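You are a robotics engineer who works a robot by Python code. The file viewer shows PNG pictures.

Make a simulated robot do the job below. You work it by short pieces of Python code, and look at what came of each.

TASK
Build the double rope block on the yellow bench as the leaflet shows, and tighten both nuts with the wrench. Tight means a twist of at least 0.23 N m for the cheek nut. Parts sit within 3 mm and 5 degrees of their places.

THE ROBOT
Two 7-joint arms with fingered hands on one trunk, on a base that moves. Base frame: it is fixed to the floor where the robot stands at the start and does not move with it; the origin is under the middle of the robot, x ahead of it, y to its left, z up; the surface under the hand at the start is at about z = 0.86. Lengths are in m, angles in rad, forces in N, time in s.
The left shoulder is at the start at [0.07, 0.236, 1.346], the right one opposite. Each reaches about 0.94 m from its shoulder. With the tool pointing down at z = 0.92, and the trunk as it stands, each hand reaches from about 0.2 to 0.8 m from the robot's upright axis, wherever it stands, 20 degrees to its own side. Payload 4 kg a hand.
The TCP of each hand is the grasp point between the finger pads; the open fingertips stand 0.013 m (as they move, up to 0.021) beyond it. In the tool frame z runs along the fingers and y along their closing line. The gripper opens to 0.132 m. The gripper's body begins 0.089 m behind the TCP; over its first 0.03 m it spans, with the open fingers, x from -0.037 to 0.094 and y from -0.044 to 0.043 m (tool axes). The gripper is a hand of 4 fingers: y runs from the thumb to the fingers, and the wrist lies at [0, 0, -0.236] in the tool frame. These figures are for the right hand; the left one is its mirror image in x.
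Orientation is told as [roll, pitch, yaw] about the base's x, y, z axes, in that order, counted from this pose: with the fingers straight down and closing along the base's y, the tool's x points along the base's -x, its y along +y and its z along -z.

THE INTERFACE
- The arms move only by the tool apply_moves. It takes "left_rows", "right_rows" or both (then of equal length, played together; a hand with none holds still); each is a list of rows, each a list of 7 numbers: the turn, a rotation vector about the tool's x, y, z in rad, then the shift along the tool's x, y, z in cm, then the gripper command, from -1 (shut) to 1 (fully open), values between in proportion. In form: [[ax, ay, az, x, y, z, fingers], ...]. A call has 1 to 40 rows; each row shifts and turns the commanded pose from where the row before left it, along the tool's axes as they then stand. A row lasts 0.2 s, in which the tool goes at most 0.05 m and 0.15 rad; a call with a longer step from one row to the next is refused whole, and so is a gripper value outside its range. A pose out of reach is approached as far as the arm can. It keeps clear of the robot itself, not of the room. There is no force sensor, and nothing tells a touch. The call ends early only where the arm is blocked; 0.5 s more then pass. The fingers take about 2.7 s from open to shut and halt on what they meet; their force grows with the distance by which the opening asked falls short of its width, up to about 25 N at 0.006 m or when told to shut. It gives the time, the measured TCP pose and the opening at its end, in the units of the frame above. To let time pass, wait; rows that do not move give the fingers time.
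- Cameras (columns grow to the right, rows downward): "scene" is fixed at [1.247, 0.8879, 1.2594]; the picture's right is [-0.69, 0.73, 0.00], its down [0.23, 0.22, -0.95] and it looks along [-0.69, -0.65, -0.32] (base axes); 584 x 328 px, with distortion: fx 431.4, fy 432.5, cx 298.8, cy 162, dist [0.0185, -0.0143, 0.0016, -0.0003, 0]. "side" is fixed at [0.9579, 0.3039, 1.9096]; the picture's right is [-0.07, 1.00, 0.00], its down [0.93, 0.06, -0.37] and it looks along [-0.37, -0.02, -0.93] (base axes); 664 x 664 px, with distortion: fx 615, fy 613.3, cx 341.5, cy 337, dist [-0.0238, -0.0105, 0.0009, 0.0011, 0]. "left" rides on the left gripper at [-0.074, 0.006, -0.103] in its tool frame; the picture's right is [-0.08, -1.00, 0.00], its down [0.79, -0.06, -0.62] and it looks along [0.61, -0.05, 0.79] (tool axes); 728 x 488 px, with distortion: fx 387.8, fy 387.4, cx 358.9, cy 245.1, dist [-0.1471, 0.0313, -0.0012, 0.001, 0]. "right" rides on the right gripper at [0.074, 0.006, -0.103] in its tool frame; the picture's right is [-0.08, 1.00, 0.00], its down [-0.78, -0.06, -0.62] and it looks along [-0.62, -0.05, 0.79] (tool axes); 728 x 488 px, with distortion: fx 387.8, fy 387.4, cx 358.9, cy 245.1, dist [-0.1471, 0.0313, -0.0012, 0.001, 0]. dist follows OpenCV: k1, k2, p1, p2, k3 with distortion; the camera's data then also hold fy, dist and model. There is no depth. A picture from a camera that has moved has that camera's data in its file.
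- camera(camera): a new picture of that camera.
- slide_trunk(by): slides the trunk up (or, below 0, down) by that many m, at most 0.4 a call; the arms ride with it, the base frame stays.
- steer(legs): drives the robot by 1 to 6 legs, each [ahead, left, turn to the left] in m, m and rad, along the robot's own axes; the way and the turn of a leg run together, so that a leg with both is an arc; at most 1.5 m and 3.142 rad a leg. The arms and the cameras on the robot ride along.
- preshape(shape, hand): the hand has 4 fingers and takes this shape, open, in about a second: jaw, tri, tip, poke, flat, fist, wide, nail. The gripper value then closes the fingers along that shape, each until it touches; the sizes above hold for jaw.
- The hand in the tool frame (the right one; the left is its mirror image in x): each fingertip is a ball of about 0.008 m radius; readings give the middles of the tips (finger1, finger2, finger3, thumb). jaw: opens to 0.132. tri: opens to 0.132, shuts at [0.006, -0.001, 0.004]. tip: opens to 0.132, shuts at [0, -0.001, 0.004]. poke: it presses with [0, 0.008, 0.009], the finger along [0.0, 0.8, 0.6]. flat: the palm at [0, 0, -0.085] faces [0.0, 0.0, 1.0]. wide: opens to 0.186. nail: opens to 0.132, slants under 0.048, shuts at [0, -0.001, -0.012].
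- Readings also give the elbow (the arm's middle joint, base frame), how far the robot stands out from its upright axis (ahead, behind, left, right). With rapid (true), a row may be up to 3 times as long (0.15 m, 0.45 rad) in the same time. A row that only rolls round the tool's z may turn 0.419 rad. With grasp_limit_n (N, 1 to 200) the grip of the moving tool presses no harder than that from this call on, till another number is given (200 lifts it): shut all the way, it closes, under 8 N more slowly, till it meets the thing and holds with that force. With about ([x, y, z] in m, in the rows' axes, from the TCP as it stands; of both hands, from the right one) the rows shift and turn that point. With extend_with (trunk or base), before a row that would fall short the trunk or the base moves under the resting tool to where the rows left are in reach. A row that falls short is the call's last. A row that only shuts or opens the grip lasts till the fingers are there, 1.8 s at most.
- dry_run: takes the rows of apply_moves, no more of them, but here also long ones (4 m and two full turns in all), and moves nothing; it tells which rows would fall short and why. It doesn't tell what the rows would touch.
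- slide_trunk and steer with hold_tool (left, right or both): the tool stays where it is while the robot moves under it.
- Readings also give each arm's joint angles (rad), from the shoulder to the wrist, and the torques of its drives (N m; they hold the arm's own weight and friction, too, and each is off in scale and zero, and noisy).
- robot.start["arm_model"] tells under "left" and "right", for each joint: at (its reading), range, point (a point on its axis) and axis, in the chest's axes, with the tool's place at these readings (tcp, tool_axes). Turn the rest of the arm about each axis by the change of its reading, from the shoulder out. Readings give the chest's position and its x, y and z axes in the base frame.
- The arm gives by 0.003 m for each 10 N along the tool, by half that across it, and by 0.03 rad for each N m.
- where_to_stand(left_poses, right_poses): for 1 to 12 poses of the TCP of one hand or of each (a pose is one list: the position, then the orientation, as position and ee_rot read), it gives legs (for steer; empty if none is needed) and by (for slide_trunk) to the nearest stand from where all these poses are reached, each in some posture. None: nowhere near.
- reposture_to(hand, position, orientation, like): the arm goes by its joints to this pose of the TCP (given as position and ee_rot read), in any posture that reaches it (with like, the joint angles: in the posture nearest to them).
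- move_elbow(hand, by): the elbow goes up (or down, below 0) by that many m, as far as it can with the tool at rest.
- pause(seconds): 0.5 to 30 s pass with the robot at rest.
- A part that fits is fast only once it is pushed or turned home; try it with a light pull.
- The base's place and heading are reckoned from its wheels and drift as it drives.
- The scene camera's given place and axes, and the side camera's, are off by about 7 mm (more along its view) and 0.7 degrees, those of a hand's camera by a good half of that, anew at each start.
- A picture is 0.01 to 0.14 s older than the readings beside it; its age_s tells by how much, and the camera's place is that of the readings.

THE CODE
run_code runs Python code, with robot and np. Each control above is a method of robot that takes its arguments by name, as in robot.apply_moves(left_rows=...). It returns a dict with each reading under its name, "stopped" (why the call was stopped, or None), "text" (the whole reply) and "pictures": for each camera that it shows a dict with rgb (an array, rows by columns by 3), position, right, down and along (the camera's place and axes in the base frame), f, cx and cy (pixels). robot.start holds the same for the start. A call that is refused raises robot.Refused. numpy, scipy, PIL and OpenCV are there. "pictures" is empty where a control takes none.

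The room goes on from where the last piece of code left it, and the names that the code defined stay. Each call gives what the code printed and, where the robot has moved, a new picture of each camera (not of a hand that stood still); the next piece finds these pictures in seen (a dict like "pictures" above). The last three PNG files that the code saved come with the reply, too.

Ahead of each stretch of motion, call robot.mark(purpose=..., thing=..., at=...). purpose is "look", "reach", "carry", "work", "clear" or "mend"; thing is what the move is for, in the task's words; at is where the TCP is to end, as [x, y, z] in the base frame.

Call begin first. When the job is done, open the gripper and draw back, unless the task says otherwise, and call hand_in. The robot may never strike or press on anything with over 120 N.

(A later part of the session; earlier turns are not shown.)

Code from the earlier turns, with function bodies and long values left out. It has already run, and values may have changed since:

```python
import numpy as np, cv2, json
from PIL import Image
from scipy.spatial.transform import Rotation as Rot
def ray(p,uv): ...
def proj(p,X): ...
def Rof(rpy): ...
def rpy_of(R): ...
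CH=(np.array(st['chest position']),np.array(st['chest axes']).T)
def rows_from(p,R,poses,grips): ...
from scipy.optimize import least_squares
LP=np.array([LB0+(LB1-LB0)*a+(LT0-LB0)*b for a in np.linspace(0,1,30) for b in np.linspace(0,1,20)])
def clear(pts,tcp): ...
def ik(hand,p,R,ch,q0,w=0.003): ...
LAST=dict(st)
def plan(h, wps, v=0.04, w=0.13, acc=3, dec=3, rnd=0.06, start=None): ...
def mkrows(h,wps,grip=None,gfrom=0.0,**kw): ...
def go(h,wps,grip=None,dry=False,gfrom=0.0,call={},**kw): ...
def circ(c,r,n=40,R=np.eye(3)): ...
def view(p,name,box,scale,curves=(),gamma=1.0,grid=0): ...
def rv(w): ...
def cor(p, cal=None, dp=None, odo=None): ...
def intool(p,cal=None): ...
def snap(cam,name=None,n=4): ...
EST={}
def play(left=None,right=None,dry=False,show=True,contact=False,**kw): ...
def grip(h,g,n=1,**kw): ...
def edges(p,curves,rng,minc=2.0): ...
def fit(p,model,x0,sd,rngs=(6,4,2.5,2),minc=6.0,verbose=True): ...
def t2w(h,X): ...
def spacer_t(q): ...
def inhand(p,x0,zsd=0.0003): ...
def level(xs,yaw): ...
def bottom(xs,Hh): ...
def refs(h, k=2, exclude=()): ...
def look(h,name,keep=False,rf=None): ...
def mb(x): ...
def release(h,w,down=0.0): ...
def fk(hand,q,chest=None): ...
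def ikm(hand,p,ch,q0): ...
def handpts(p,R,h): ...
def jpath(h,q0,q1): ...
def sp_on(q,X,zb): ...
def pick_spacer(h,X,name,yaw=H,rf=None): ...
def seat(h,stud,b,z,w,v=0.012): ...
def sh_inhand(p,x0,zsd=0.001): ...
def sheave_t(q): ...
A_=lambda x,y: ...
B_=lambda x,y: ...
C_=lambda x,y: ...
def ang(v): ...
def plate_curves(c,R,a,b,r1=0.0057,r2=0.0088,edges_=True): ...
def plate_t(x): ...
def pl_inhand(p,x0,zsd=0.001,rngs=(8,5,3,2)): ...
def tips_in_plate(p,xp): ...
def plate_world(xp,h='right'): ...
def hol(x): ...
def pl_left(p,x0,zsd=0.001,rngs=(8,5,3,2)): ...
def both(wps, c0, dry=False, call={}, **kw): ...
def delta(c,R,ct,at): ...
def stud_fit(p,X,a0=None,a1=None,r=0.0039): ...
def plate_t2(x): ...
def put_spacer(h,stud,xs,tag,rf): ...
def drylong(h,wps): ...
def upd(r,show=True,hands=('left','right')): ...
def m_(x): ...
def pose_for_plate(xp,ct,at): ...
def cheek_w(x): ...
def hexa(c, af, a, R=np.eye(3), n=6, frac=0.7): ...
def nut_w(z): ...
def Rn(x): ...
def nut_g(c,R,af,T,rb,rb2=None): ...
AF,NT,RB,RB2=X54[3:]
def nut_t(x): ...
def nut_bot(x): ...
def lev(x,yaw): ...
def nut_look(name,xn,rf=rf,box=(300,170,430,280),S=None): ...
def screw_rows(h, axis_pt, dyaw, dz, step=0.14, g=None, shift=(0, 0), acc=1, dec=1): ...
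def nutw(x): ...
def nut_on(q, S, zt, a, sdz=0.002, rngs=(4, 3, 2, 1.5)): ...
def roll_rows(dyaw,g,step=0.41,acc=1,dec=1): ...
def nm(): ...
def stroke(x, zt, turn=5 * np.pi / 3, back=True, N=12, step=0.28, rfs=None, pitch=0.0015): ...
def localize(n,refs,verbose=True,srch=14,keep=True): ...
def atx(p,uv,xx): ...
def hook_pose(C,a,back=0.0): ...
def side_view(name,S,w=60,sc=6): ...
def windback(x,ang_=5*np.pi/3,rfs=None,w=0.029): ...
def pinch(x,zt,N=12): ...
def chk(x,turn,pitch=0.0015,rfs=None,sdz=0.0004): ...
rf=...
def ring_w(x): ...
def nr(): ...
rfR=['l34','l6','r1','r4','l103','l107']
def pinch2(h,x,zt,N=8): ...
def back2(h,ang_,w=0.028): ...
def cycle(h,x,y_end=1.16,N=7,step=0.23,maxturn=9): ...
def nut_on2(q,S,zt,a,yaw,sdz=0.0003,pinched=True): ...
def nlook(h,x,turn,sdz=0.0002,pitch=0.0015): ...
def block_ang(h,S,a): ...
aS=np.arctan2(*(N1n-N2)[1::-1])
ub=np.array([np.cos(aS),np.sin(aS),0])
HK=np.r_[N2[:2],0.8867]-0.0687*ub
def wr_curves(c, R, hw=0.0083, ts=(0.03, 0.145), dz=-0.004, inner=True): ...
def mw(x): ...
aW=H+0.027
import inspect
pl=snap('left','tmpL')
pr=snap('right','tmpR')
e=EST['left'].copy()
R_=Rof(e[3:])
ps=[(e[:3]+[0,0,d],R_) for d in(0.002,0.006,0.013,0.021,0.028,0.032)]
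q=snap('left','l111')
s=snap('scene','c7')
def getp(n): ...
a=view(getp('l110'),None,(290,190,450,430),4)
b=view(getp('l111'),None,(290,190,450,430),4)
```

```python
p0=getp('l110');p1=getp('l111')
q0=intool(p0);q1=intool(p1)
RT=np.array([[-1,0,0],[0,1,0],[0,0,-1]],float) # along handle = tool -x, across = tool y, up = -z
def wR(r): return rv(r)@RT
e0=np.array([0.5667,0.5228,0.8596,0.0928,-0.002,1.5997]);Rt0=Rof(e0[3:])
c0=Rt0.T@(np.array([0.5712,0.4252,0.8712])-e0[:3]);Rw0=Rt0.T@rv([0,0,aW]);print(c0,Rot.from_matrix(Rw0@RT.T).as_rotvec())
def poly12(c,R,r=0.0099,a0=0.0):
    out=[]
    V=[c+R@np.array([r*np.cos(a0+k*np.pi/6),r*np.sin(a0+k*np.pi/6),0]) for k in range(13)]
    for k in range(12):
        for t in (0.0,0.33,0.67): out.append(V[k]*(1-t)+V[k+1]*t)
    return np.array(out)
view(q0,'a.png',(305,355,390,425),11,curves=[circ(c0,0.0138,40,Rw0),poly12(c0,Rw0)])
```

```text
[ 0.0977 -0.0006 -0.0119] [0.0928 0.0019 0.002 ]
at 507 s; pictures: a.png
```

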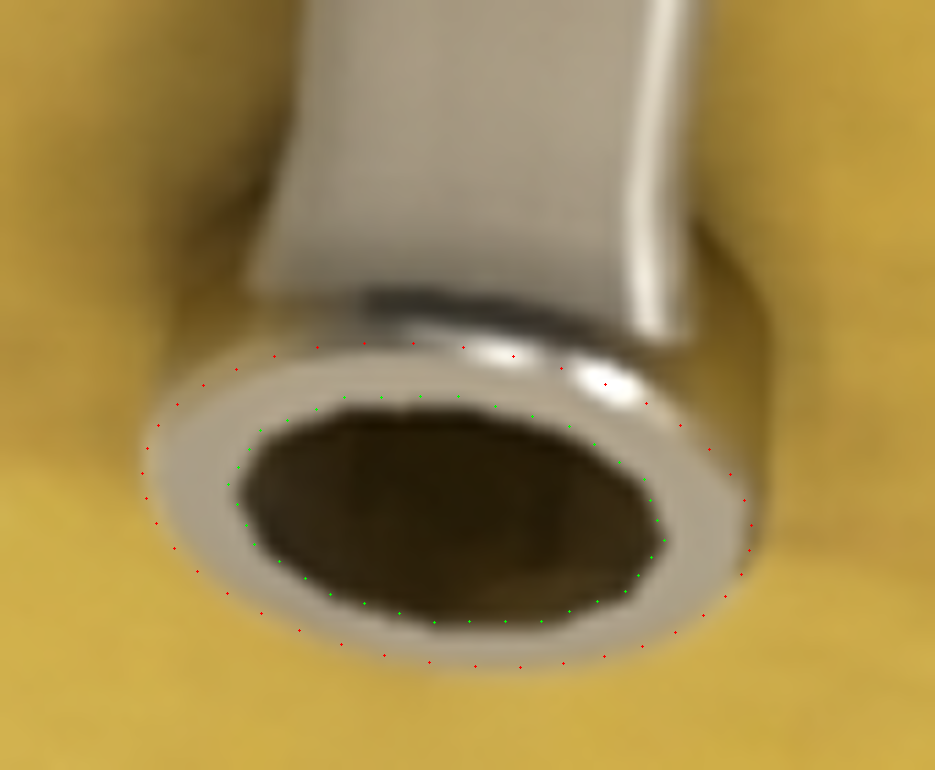

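```python
def hp(p,s=2.0):
    g=cv2.cvtColor(p['rgb'],cv2.COLOR_RGB2GRAY).astype(np.float32);g=np.log(g+12)
    return cv2.GaussianBlur(g,(0,0),0.6)-cv2.GaussianBlur(g,(0,0),s)
def ring_model(c,R): return [poly12(c,R,0.0098),arc_far(c,R)]
def arc_far(c,R):
    a=np.linspace(np.pi/2+0.1,1.5*np.pi-0.1,24);return c+0.0139*np.c_[np.cos(a),np.sin(a),0*a]@R.T
x=fit(q0,lambda x:ring_model(c0+x[:3],Rw0),[0,0,0],[.001,.001,.0002],rngs=(3,2,1.5));c0r=c0+x[:3];print(c0r)
# lettering points in the wrench frame
def on_plane(q,uv,c,n):
    d=ray(q,uv);o=np.array(q['position']);return o+d*(((c-o)@n)/(d@n))[:,None]
topc=c0r+Rw0@[0,0,-0.0037]
def patch(uv0,hw=(10,9)):
    g=np.array([[uv0[0]+i,uv0[1]+j] for j in range(-hw[1],hw[1]+1) for i in range(-hw[0],hw[0]+1)],float)
    return (on_plane(q0,g,topc,Rw0[:,2])-c0r)@Rw0,cv2.remap(H0,g[:,0].astype(np.float32)[None],g[:,1].astype(np.float32)[None],cv2.INTER_LINEAR)[0]
H0=hp(p0)
PATCH=[patch((379,88),(17,14)),patch((377,113),(17,14)),patch((364,220)),patch((362,240)),patch((360,262)),patch((358,285),(9,9)),patch((356,308),(8,10))]
def track(q,c,R,rng=12,minn=0.45):
    Hq=hp(q);out=[]
    for X,v in PATCH:
        uv=proj(q,c+X@R.T).astype(np.float32);v0=v-v.mean();best=(-1,0,0)
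        for st,rr,(cx,cy) in((1,rng,(0,0)),(0.2,1,(None,None))):
            if cx is None: cx,cy=best[1:]
            for dy in np.arange(-rr,rr+.01,st)+cy:
                for dx in np.arange(-rr,rr+.01,st)+cx:
                    w=cv2.remap(Hq,(uv[:,0]+dx).astype(np.float32)[None],(uv[:,1]+dy).astype(np.float32)[None],cv2.INTER_LINEAR)[0];w=w-w.mean()
                    n=w@v0/np.sqrt((w@w)*(v0@v0)+1e-12)
                    if n>best[0]: best=(n,dx,dy)
        Xm=X.mean(0)
        out.append((Xm,proj(q,c+R@Xm)+best[1:],best[0]))
    return [o for o in out if o[2]>minn]
def wr_fit(q,c,R,rng=12,verbose=True):
    piv=np.array([0.098,0,-0.006])
    def pose_(x):
        R1=rv(x[3:])@R;return c+R@piv+x[:3]-R1@piv,R1
    x=np.zeros(6);sd=np.array([.003,.003,.003,.2,.1,.05])
    for it,(tr,er) in enumerate(((rng,7),(3,4),(2,2.5),(1,1.5))):
        T=track(q,*pose_(x),tr);E=edges(q,ring_model(*pose_(x)),er,6)
        def f(x):
            c1,R1=pose_(x)
            return np.concatenate([(((proj(q,cv)-e)*n).sum(1)/0.5)[ok] for cv,(e,n,ok) in zip(ring_model(c1,R1),E)]+[(proj(q,c1+R1@X)-uv)/0.35 for X,uv,_ in T]+[x/sd])
        s=least_squares(f,x,loss='soft_l1',x_scale=sd);x=s.x
    c1,R1=pose_(x)
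    if verbose: print('ring top',c1.round(4),'rot',Rot.from_matrix(R1@RT.T).as_rotvec().round(3),'+-',np.sqrt(np.diag(np.linalg.inv(s.jac.T@s.jac))).round(4),'ncc',[round(float(t[2]),2) for t in T],'res',np.median(np.abs(s.fun)).round(2))
    return c1,R1
cW,RW=wr_fit(q1,c0r+[0,0,0.002],rv([0.15,0,0])@Rw0)
view(q1,'a.png',(305,355,390,425),11,curves=ring_model(cW,RW))
print('handle centre at pinch',cW+RW@[0.098,0,-0.0062],'before',c0r+Rw0@[0.098,0,-0.0062])
```

```text
fit [ 0.0032 -0.0003  0.0015] +- [0.001  0.0001 0.0006] n 62 res px 0.04
[ 0.1008 -0.0009 -0.0104]
ring top [ 0.0999  0.0003 -0.0076] rot [ 0.241 -0.008  0.006] +- [0.0002 0.     0.0003 0.0083 0.002  0.0007] ncc [0.91, 0.88, 0.76, 0.84, 0.91, 0.92, 0.97] res 0.37
handle centre at pinch [ 0.0018 -0.0017 -0.0025] before [ 0.0029 -0.0017 -0.0041]
at 507 s; pictures: a.png
```

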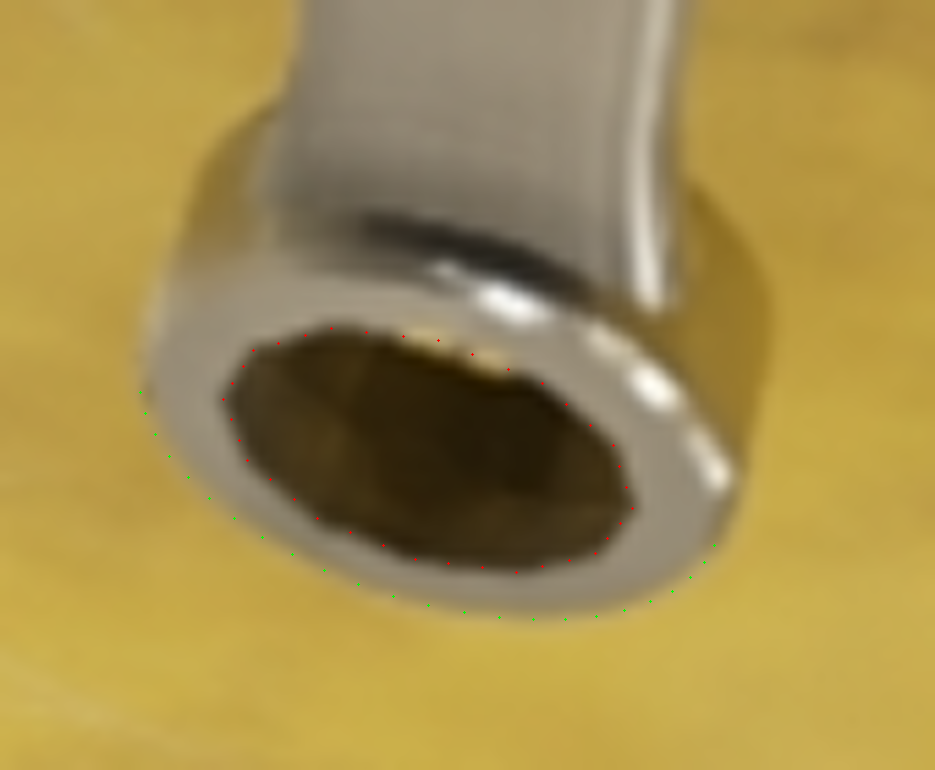

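```python
RIN=0.0098;ROUT=0.0139
def ring_model(c,R,ri=None,ro=None):
    a=np.linspace(np.pi/2+0.1,1.5*np.pi-0.1,24)
    return [poly12(c,R,ri or RIN),c+(ro or ROUT)*np.c_[np.cos(a),np.sin(a),0*a]@R.T]
x=fit(q0,lambda x:ring_model(c0+x[:3],Rw0,x[3],x[4]),[0,0,0,RIN,ROUT],[.002,.002,.00001,.0005,.0005],rngs=(3,2,1.5));c0r=c0+x[:3];RIN,ROUT=x[3:];print(c0r)
topc=c0r+Rw0@[0,0,-0.0037]
PATCH=[patch((379,88),(17,14)),patch((377,113),(17,14)),patch((364,220)),patch((362,240)),patch((360,262)),patch((358,285),(9,9)),patch((356,308),(8,10))]
cW,RW=wr_fit(q1,c0r+[0,0,0.002],rv([0.15,0,0])@Rw0)
def wr_pose(C,psi,tilt=(0,0)):
    # tool pose that puts the ring's top centre at C with the handle at azimuth psi (tilt: roll about the handle, pitch)
    Rt=rv([0,0,psi])@rv([tilt[0],tilt[1],0])@RW.T
    return np.r_[np.array(C)-Rt@cW,rpy_of(Rt)]
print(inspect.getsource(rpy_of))
S2=np.array([0.3479,-0.1246]);S1=np.array([0.3295,-0.014])
T=wr_pose([*S2,0.958],0.50);print(T)
for nm_,C,ps in(('R seat',[*S2,0.925],0.5),('R end',[*S2,0.925],0.1),('L seat',[*S1,0.925],0.056),('L end',[*S1,0.925],-0.5)): print(nm_,wr_pose(C,ps).round(3))
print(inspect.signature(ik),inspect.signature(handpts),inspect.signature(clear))
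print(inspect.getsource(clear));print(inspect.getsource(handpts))
```

```text
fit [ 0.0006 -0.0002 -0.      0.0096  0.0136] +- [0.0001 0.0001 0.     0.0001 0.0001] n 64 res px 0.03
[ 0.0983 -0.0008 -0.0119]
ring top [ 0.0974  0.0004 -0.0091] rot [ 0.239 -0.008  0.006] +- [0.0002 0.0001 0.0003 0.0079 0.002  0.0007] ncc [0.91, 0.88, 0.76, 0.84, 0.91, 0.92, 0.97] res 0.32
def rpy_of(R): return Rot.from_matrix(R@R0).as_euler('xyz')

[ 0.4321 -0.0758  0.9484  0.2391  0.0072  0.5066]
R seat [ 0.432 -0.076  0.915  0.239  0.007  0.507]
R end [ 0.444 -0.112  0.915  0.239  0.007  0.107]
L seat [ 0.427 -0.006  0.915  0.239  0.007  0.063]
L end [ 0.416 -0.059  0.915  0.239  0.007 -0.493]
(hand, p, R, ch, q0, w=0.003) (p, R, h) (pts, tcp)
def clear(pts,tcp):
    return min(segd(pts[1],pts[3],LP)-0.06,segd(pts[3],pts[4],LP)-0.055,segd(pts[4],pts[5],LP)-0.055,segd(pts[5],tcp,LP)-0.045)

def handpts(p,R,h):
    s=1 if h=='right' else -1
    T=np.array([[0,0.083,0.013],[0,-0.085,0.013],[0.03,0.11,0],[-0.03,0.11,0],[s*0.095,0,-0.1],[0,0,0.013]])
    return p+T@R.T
at 507 s; pictures: none, as the robot has not moved
```

```python
print(LP.shape,LP.min(0),LP.max(0))
T=wr_pose([*S2,0.958],0.50)
wps=[[0.585,0.505,0.925,0.11,0,1.56],[0.66,0.42,0.945,0.15,0,1.4],[0.665,-0.04,0.98,0.22,0,0.7],[0.47,-0.076,0.972,T[3],T[4],T[5]],T]
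rowsL=mkrows('left',wps,v=0.04,w=0.1,acc=4,dec=4,rnd=0.08);print(len(rowsL))
play(left=rowsL,dry=True)
```

```text
(600, 3) [0.318 0.121 0.86 ] [0.477 0.545 1.128]
25
25 every row is in reach
left fingertips at the last pose, as now bent (base frame): [[0.413, 0.004, 0.964], [0.426, -0.068, 0.958], [0.373, -0.02, 0.963], [0.44, -0.092, 0.955]]
at 507 s; pictures: scene, side
```

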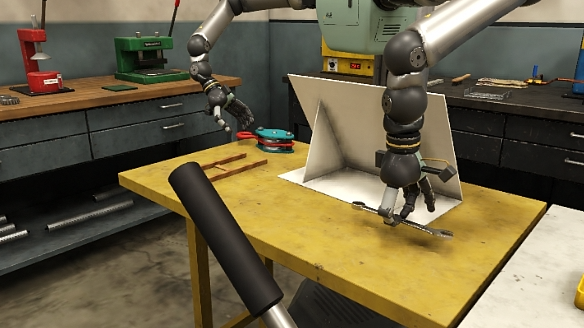

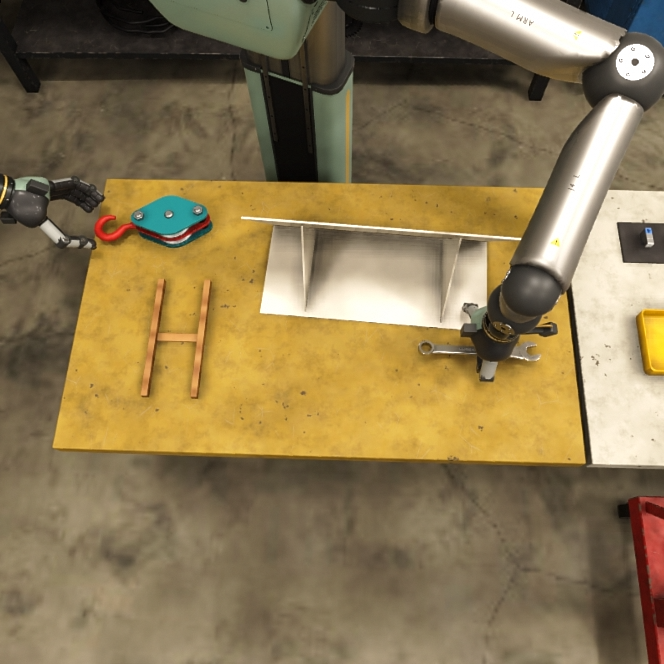

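```python
w0,out=plan('left',wps,v=0.04,w=0.1,acc=4,dec=4,rnd=0.08)
qq=np.array(LAST['left_joint angles'])
ext=[wr_pose([*S2,0.925],0.5),wr_pose([*S2,0.925],0.3),wr_pose([*S2,0.925],0.1),wr_pose([*S1,0.925],0.056),wr_pose([*S1,0.925],-0.25),wr_pose([*S1,0.925],-0.5)]
for o in list(out)+ext:
    qq,err,pts,pp=ik('left',o[:3],Rof(o[3:]),CH,qq)
    hp_=np.r_[handpts(o[:3],Rof(o[3:]),'left'),o[:3]+np.array([[0.115,0,0],[-0.11,0,0],[0.04,0.09,-0.05],[-0.04,0.09,-0.05]])@Rof(o[3:]).T]
    print(o.round(3),qq.round(2),round(err,4),round(clear(pts,o[:3]),3),round(np.linalg.norm(hp_[:,None]-LP[None],axis=2).min(),3))
```

```text
[ 0.57   0.519  0.897  0.096 -0.001  1.592] [ 1.68  1.51 -2.14  1.66 -1.2   0.01 -1.07] 0.0 0.061 0.092
[ 0.577  0.512  0.91   0.102 -0.001  1.577] [ 1.71  1.49 -2.12  1.66 -1.25  0.03 -1.07] 0.0 0.071 0.092
[ 0.591  0.498  0.922  0.112 -0.     1.548] [ 1.73  1.44 -2.11  1.64 -1.29  0.05 -1.07] 0.0 0.089 0.098
[ 0.611  0.476  0.931  0.124 -0.     1.505] [ 1.73  1.36 -2.1   1.6  -1.31  0.08 -1.07] 0.0 0.113 0.11
[0.635 0.446 0.939 0.137 0.    1.449] [ 1.72  1.24 -2.09  1.54 -1.32  0.13 -1.07] 0.0 0.134 0.127
[0.651 0.41  0.944 0.148 0.    1.389] [ 1.71  1.14 -2.08  1.5  -1.33  0.16 -1.07] 0.0 0.147 0.138
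[0.659 0.372 0.948 0.157 0.    1.328] [ 1.71  1.05 -2.06  1.5  -1.34  0.17 -1.05] 0.0 0.156 0.142
[0.661 0.333 0.952 0.163 0.    1.267] [ 1.7   0.97 -2.05  1.5  -1.35  0.18 -1.02] 0.0 0.163 0.142
[0.661 0.294 0.955 0.169 0.    1.208] [ 1.69  0.88 -2.03  1.5  -1.35  0.2  -1.  ] 0.0 0.169 0.141
[0.662 0.254 0.958 0.175 0.    1.148] [ 1.68  0.79 -2.02  1.48 -1.36  0.21 -0.99] 0.0 0.17 0.14
[0.662 0.215 0.961 0.181 0.    1.088] [ 1.68  0.69 -2.    1.45 -1.37  0.23 -0.99] 0.0 0.17 0.139
[0.663 0.176 0.964 0.187 0.    1.028] [ 1.67  0.59 -2.    1.39 -1.38  0.25 -1.  ] 0.0 0.171 0.139
[0.663 0.137 0.967 0.193 0.    0.969] [ 1.67  0.48 -2.    1.32 -1.39  0.28 -1.02] 0.0 0.171 0.139
[0.664 0.097 0.97  0.199 0.    0.909] [ 1.67  0.36 -2.    1.22 -1.4   0.32 -1.06] 0.0 0.17 0.14
[0.664 0.058 0.973 0.205 0.    0.849] [ 1.66  0.23 -2.02  1.1  -1.41  0.37 -1.12] 0.0 0.17 0.145
[0.663 0.019 0.975 0.211 0.    0.788] [ 1.66  0.09 -2.06  0.94 -1.43  0.43 -1.2 ] 0.0 0.168 0.155
[ 0.649 -0.018  0.977  0.218  0.001  0.723] [ 1.65 -0.04 -2.1   0.84 -1.44  0.49 -1.25] 0.0 0.166 0.159
[ 0.62  -0.043  0.978  0.224  0.002  0.663] [ 1.66 -0.08 -2.07  0.9  -1.44  0.46 -1.21] 0.0 0.169 0.152
[ 0.583 -0.055  0.977  0.228  0.003  0.618] [ 1.66 -0.06 -2.01  1.06 -1.43  0.41 -1.12] 0.0 0.172 0.137
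[ 0.544 -0.062  0.975  0.232  0.004  0.58 ] [ 1.66 -0.05 -1.96  1.2  -1.43  0.36 -1.02] 0.0 0.171 0.124
[ 0.505 -0.069  0.972  0.235  0.006  0.543] [ 1.65 -0.05 -1.92  1.31 -1.43  0.32 -0.93] 0.0 0.167 0.109
[ 0.475 -0.074  0.968  0.238  0.007  0.518] [ 1.64 -0.07 -1.9   1.39 -1.43  0.29 -0.86] 0.0 0.163 0.1
[ 0.452 -0.076  0.961  0.239  0.007  0.507] [ 1.62 -0.08 -1.89  1.44 -1.42  0.27 -0.81] 0.0 0.157 0.096
[ 0.439 -0.076  0.953  0.239  0.007  0.507] [ 1.6  -0.09 -1.89  1.46 -1.41  0.24 -0.77] 0.0 0.15 0.094
[ 0.432 -0.076  0.948  0.239  0.007  0.507] [ 1.59 -0.09 -1.89  1.48 -1.41  0.23 -0.75] 0.0 0.147 0.093
[ 0.432 -0.076  0.915  0.239  0.007  0.507] [ 1.54 -0.11 -1.94  1.43 -1.37  0.2  -0.77] 0.0 0.126 0.098
[ 0.44  -0.094  0.915  0.239  0.007  0.307] [ 1.57 -0.2  -1.99  1.33 -1.36  0.23 -0.98] 0.0 0.14 0.123
[ 0.444 -0.112  0.915  0.239  0.007  0.107] [ 1.59 -0.29 -2.04  1.25 -1.34  0.27 -1.18] 0.0 0.151 0.137
[ 0.427 -0.006  0.915  0.239  0.007  0.063] [ 1.62 -0.   -2.03  1.74 -1.31  0.1  -1.02] 0.0 0.101 0.034
[ 0.424 -0.036  0.915  0.239  0.007 -0.243] [ 1.65 -0.12 -2.06  1.69 -1.29  0.1  -1.27] 0.0 0.127 0.069
[ 0.416 -0.059  0.915  0.239  0.007 -0.493] [ 1.67 -0.21 -2.08  1.66 -1.27  0.09 -1.46] 0.0 0.146 0.099
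at 507 s; pictures: none, as the robot has not moved
```

```python
robot.mark(purpose='carry',thing='wrench, to the right nut',at=[float(v) for v in T[:3]])
play(left=rowsL)
print(LAST['left_fingertips'],LAST['left_joint torques'])
q=snap('left','l112');pr=snap('right','r69')
cW,RW=wr_fit(intool(q),cW,RW)
Image.fromarray(q['rgb']).save('a.png')
view(pr,'b.png',(250,120,480,380),4,grid=20)
```

```text
left [0.4299, -0.0761, 0.9476] [0.242, 0.01, 0.506] gap 0.0075 q [1.717, -0.134, -2.051, 1.543, -1.215, 0.354, -0.654] clr 0.161
t 512.6 chest z 1.3466
 read-plan [-1.2  0.7 -0.8  2.9  2.8  2. ]
[[-0.0225, 0.0779, 0.003], [0.0004, 0.0119, -0.0091], [0.0238, 0.0785, 0.0039], [0.0002, -0.0165, -0.0124]] [19.45, 2.34, 8.28, -0.8, -0.31, 0.31, -0.11]
ring top [ 0.0974 -0.0008 -0.0093] rot [ 0.152 -0.001  0.007] +- [0.0002 0.     0.0003 0.0083 0.002  0.0007] ncc [0.91, 0.91, 0.86, 0.86, 0.9, 0.92, 0.97] res 0.43
at 513 s; pictures: scene, left, side, a.png, b.png
```

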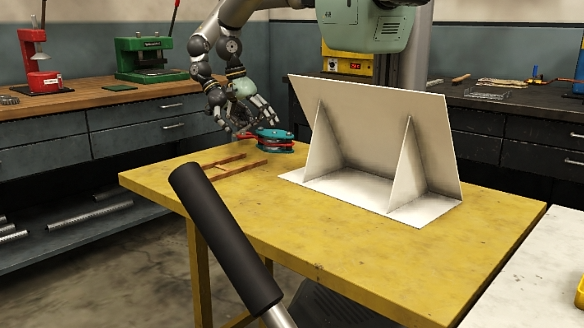

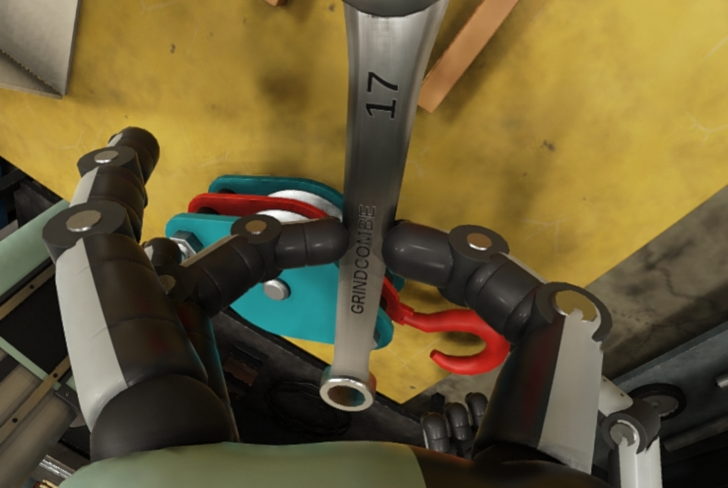

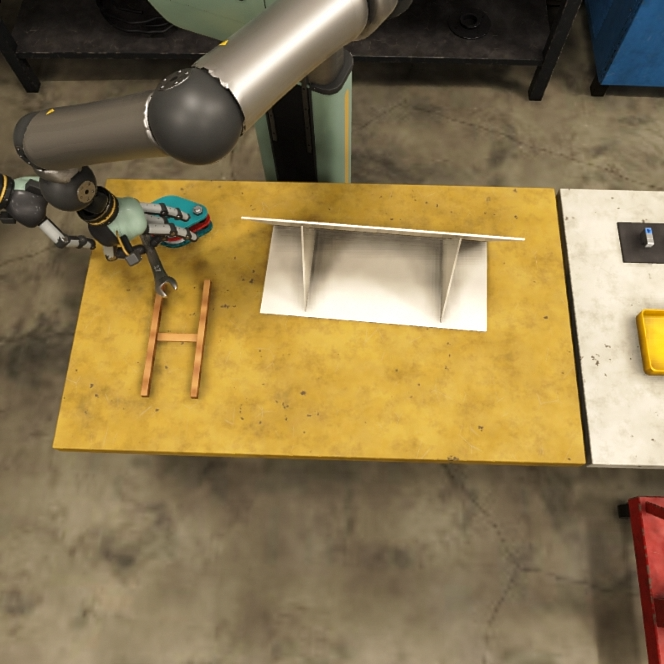

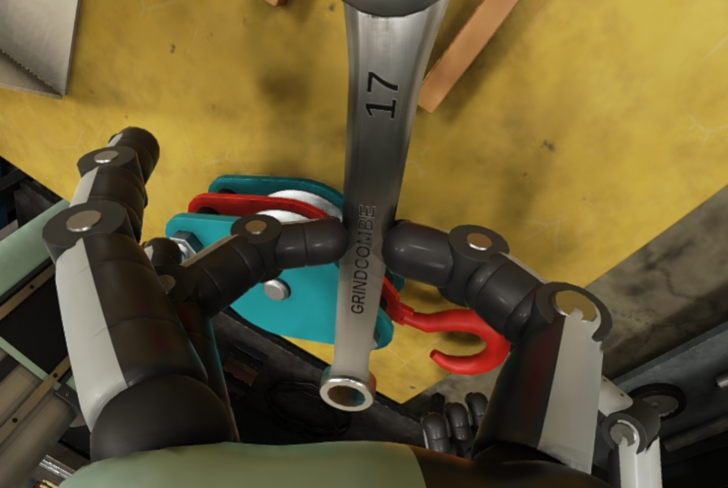

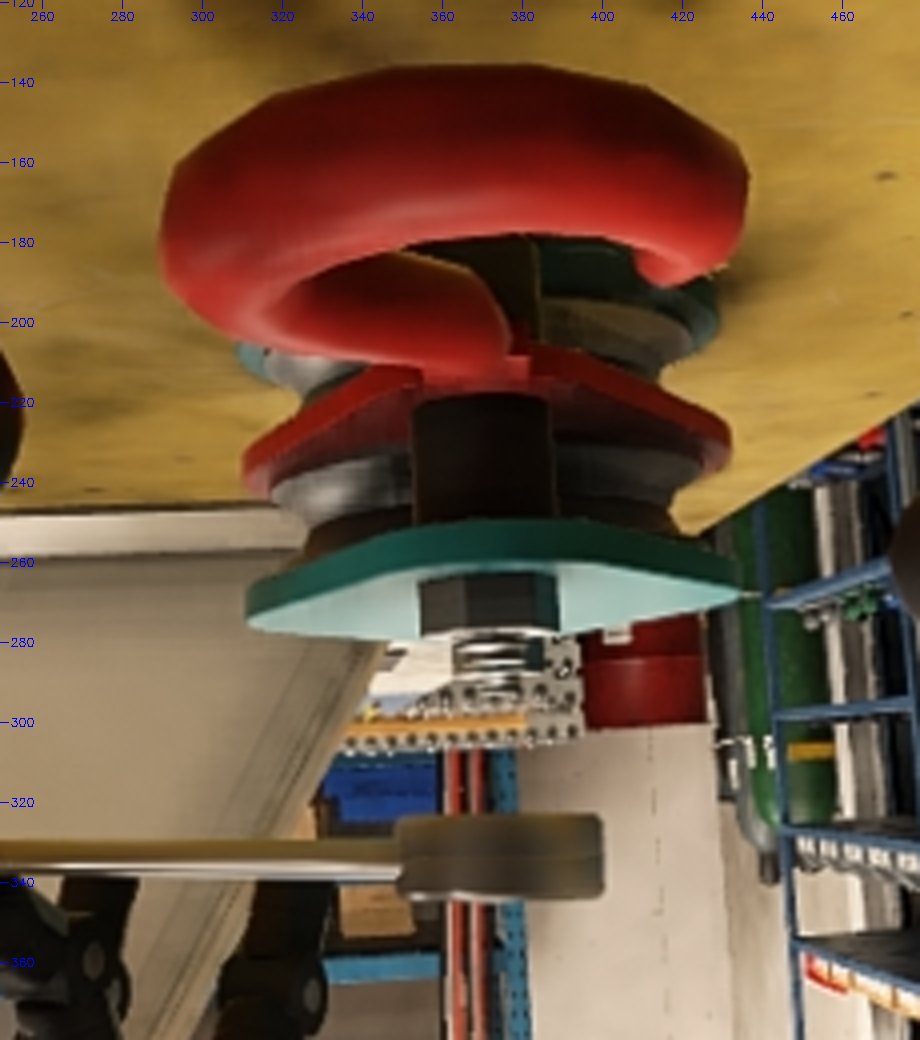

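```python
print(rf,rfR)
localize('l112',rf,keep=False)
localize('r69',['r1','r4','l34','l52','r29','r67'],keep=False)
print(EST)
eL=EST['left'];RL=Rof(eL[3:]);Cw=eL[:3]+RL@cW;Rww=RL@RW
print('ring top',Cw,'wrench rot',Rot.from_matrix(Rww).as_euler('xyz'))
ql=cor(getp('l112'));qr=cor(getp('r69'))
def blk_curves():
    return [circ([*S2,0.9254],0.0045,24),circ([*S1,0.9254],0.0045,24),circ([*(S1+S2)/2,0.9164],0.006,24),np.vstack(hexa(np.r_[S2,0.9213],AF,0.5,n=5)),np.vstack(hexa(np.r_[S1,0.9213],AF,0.58,n=5)),circ(HK,0.028,40)]
view(ql,'a.png',(150,160,530,420),3,curves=blk_curves())
view(qr,'b.png',(300,230,440,360),7,curves=blk_curves()[:1]+blk_curves()[3:4]+[circ(Cw,ROUT,40,Rww),circ(Cw-Rww[:,2]*0.0108,ROUT,40,Rww)],grid=20)
```

```text
['l34', 'l6', 'l52', 'l58', 'l65', 'l74'] ['l34', 'l6', 'r1', 'r4', 'l103', 'l107']
l112 dp [-0.4 -0.8 -1.  -0.5  0.7  0.2] +- [0.1 0.1 0.1 0.3 0.4 0.2] res 0.53 TCP [ 0.4312 -0.0758  0.9472  0.2416  0.0098  0.5086]
r69 dp [ 0.2 -0.6 -0.5  1.4 -0.8 -1.2] +- [0.  0.1 0.  0.1 0.1 0.1] res 1.21 TCP [ 0.3633 -0.2189  0.9108  0.0029 -0.7488  1.7409]
{'left': array([ 0.4312, -0.0758,  0.9472,  0.2416,  0.0098,  0.5086]), 'right': array([ 0.3633, -0.2189,  0.9108,  0.0029, -0.7488,  1.7409])}
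ring top [ 0.3477 -0.1258  0.9569] wrench rot [0.0896 0.0102 0.5011]
at 513 s; pictures: a.png, b.png
```

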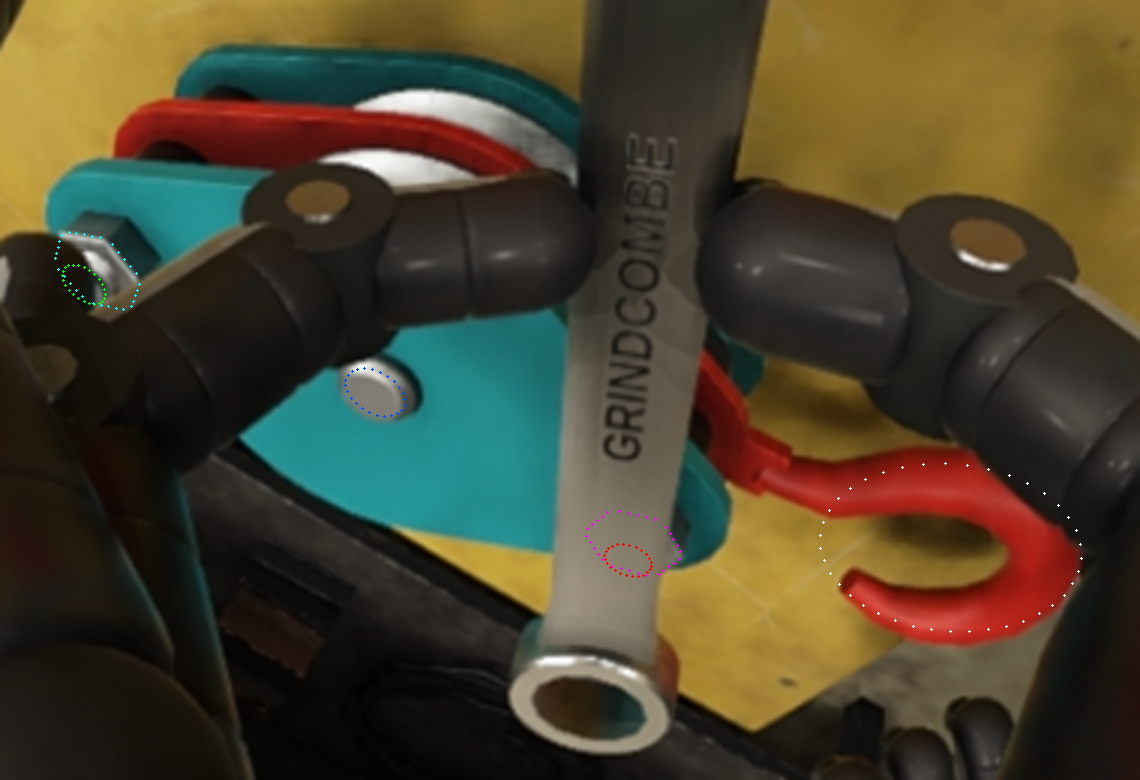

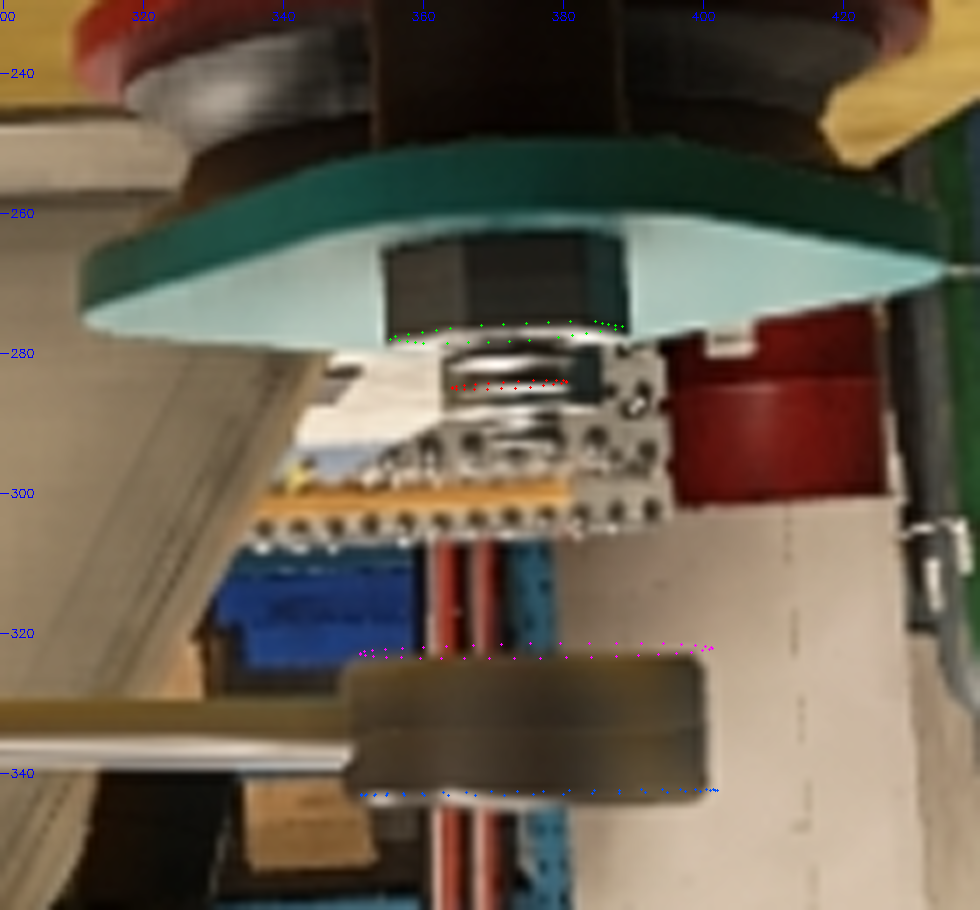

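```python
Th=hook_pose(HK-0.002*ub,aS);print(Th,EST['right'])
Rt=Rof(Th[3:]);print([ (Th[:3]+Rt@np.array(t)).round(4) for t in LAST['right_fingertips']])
robot.mark(purpose='reach',thing='rope block (hook), to hold it',at=[float(v) for v in Th[:3]])
go('right',[Th],v=0.012,acc=1,dec=1)
pr=snap('right','r70');localize('r70',['r1','r4','l34','l52','r29','r67','r69'],keep=False)
qr=cor(pr);eR=EST['right'];Rt=Rof(eR[3:])
tips=[eR[:3]+Rt@np.array(t) for t in LAST['right_fingertips']];print([t.round(4) for t in tips],[round((t-HK)@ub,4) for t in tips])
view(qr,'a.png',(0,0,728,488),1.5,curves=[circ(HK,0.028,60),np.array(tips)])
```

```text
[ 0.3597 -0.1969  0.89    0.     -0.75    1.7386] [ 0.3633 -0.2189  0.9108  0.0029 -0.7488  1.7409]
[array([ 0.3187, -0.2173,  0.8712]), array([ 0.316 , -0.2005,  0.8858]), array([ 0.3123, -0.184 ,  0.9024]), array([ 0.4046, -0.1863,  0.8867])]
right [0.3587, -0.196, 0.8915] [0.005, -0.75, 1.729] gap 0.0736 q [1.419, 0.974, -2.056, 1.782, -0.775, 0.515, -1.262] clr 0.275
t 514.5 chest z 1.3466
 read-plan [ 0.3  1.7  1.5  5.   0.  -7. ]
r70 dp [ 0.4  0.3 -1.6  1.8 -0.4  1.7] +- [0.1 0.1 0.  0.1 0.1 0.3] res 1.07 TCP [ 0.3599 -0.195   0.8903  0.0044 -0.7521  1.7334]
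[array([ 0.3187, -0.2153,  0.8716]), array([ 0.3162, -0.1985,  0.8863]), array([ 0.3125, -0.182 ,  0.9029]), array([ 0.4048, -0.1846,  0.8869])] [np.float64(-0.0164), np.float64(0.0006), np.float64(0.0175), np.float64(-0.0004)]
at 514 s; pictures: scene, right, side, a.png
```

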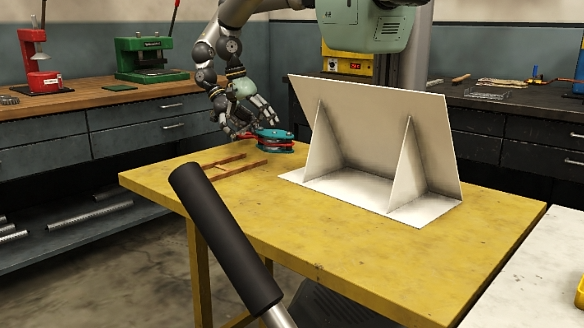

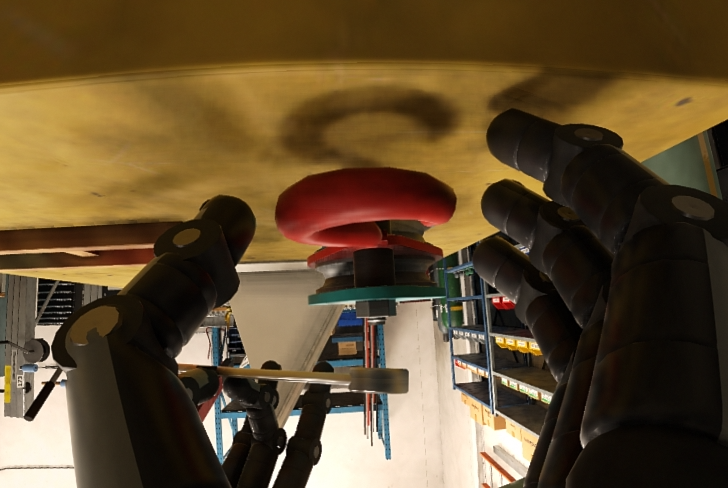

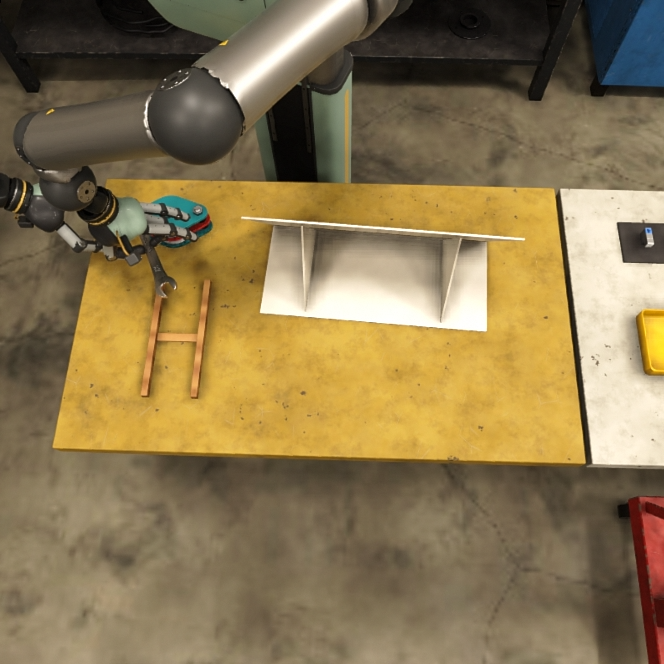

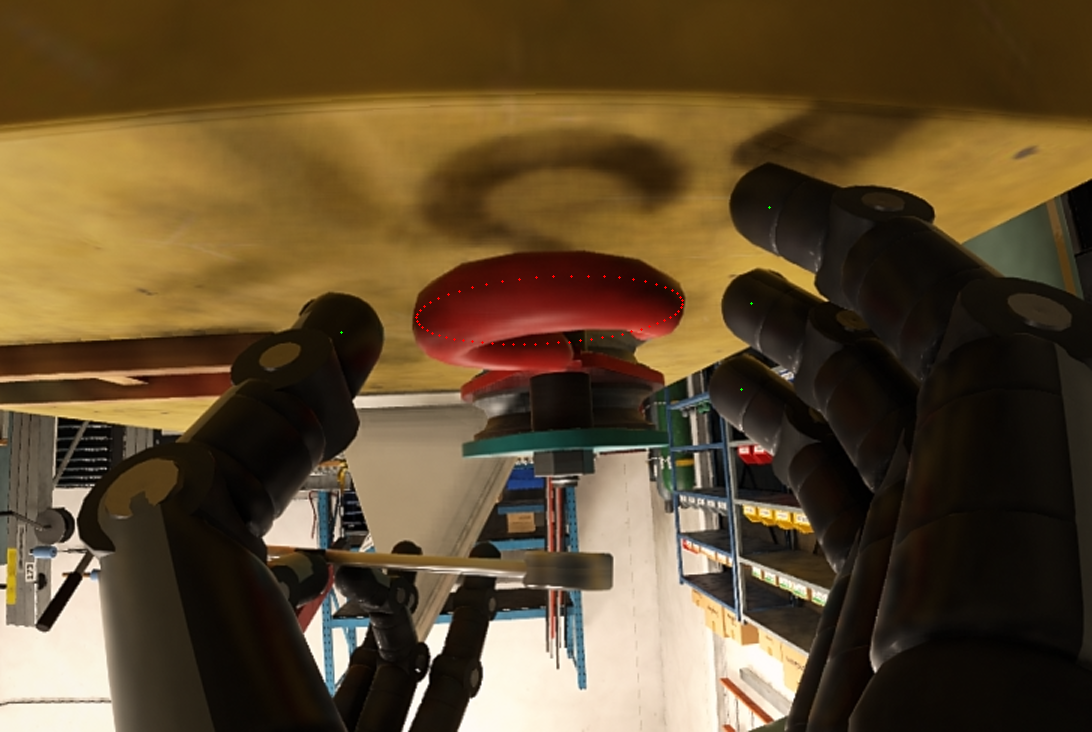

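```python
robot.mark(purpose='work',thing='rope block (hold by the hook)',at=[float(v) for v in EST['right'][:3]])
grip('right',-1.0,1,grasp_limit_n=12)
print(LAST['right_fingertips'],LAST['right_joint torques'])
pr=snap('right','r71');localize('r71',['r1','r4','l34','l52','r29','r67','r69','r70'],keep=False)
qr=cor(pr);eR=EST['right'];Rt=Rof(eR[3:])
tips=[eR[:3]+Rt@np.array(t) for t in LAST['right_fingertips']];print([t.round(4) for t in tips])
view(qr,'a.png',(150,60,600,430),2.5,curves=[circ(HK,0.028,60),np.array(tips)]+blk_curves()[:1]+blk_curves()[3:4])
q=snap('left','l113');localize('l113',rf,keep=False);ql=cor(q)
view(ql,'b.png',(150,160,530,420),3,curves=blk_curves())
cW,RW=wr_fit(intool(q),cW,RW)
```

```text
right [0.3605, -0.198, 0.8922] [0.003, -0.751, 1.725] gap 0.0442 q [1.422, 0.977, -2.054, 1.782, -0.777, 0.517, -1.262] clr 0.277
t 516.0 chest z 1.3472
 read-plan [ 1.9 -2.2  1.9 -1.4  1.1 -5.7]
[[0.0244, 0.0256, 0.0049], [0.0003, 0.0333, 0.0059], [-0.0226, 0.0264, 0.0058], [0.0008, -0.0345, 0.004]] [14.8, -0.27, 4.5, 1.79, 0.1, 0.85, -0.4]
r71 dp [ 0.4  0.3  0.2 -0.1 -0.1  0.6] +- [0.  0.1 0.  0.1 0.1 0.2] res 1.43 TCP [ 0.3613 -0.197   0.8926  0.0018 -0.7504  1.7291]
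[array([ 0.3383, -0.2154,  0.8724]), array([ 0.3278, -0.1985,  0.8881]), array([ 0.3319, -0.1809,  0.9038]), array([ 0.395 , -0.1894,  0.8891])]
l113 dp [-0.6 -0.6 -1.  -0.1  0.3 -0.1] +- [0.1 0.1 0.1 0.4 0.6 0.2] res 0.59 TCP [ 0.4309 -0.0759  0.9476  0.2419  0.009   0.5082]
ring top [ 0.0947 -0.0028 -0.0096] rot [-0.004  0.029 -0.   ] +- [0.0021 0.0025 0.0026 0.0184 0.0181 0.026 ] ncc [] res 0.34
at 517 s; pictures: scene, right, left, side, a.png, b.png
```

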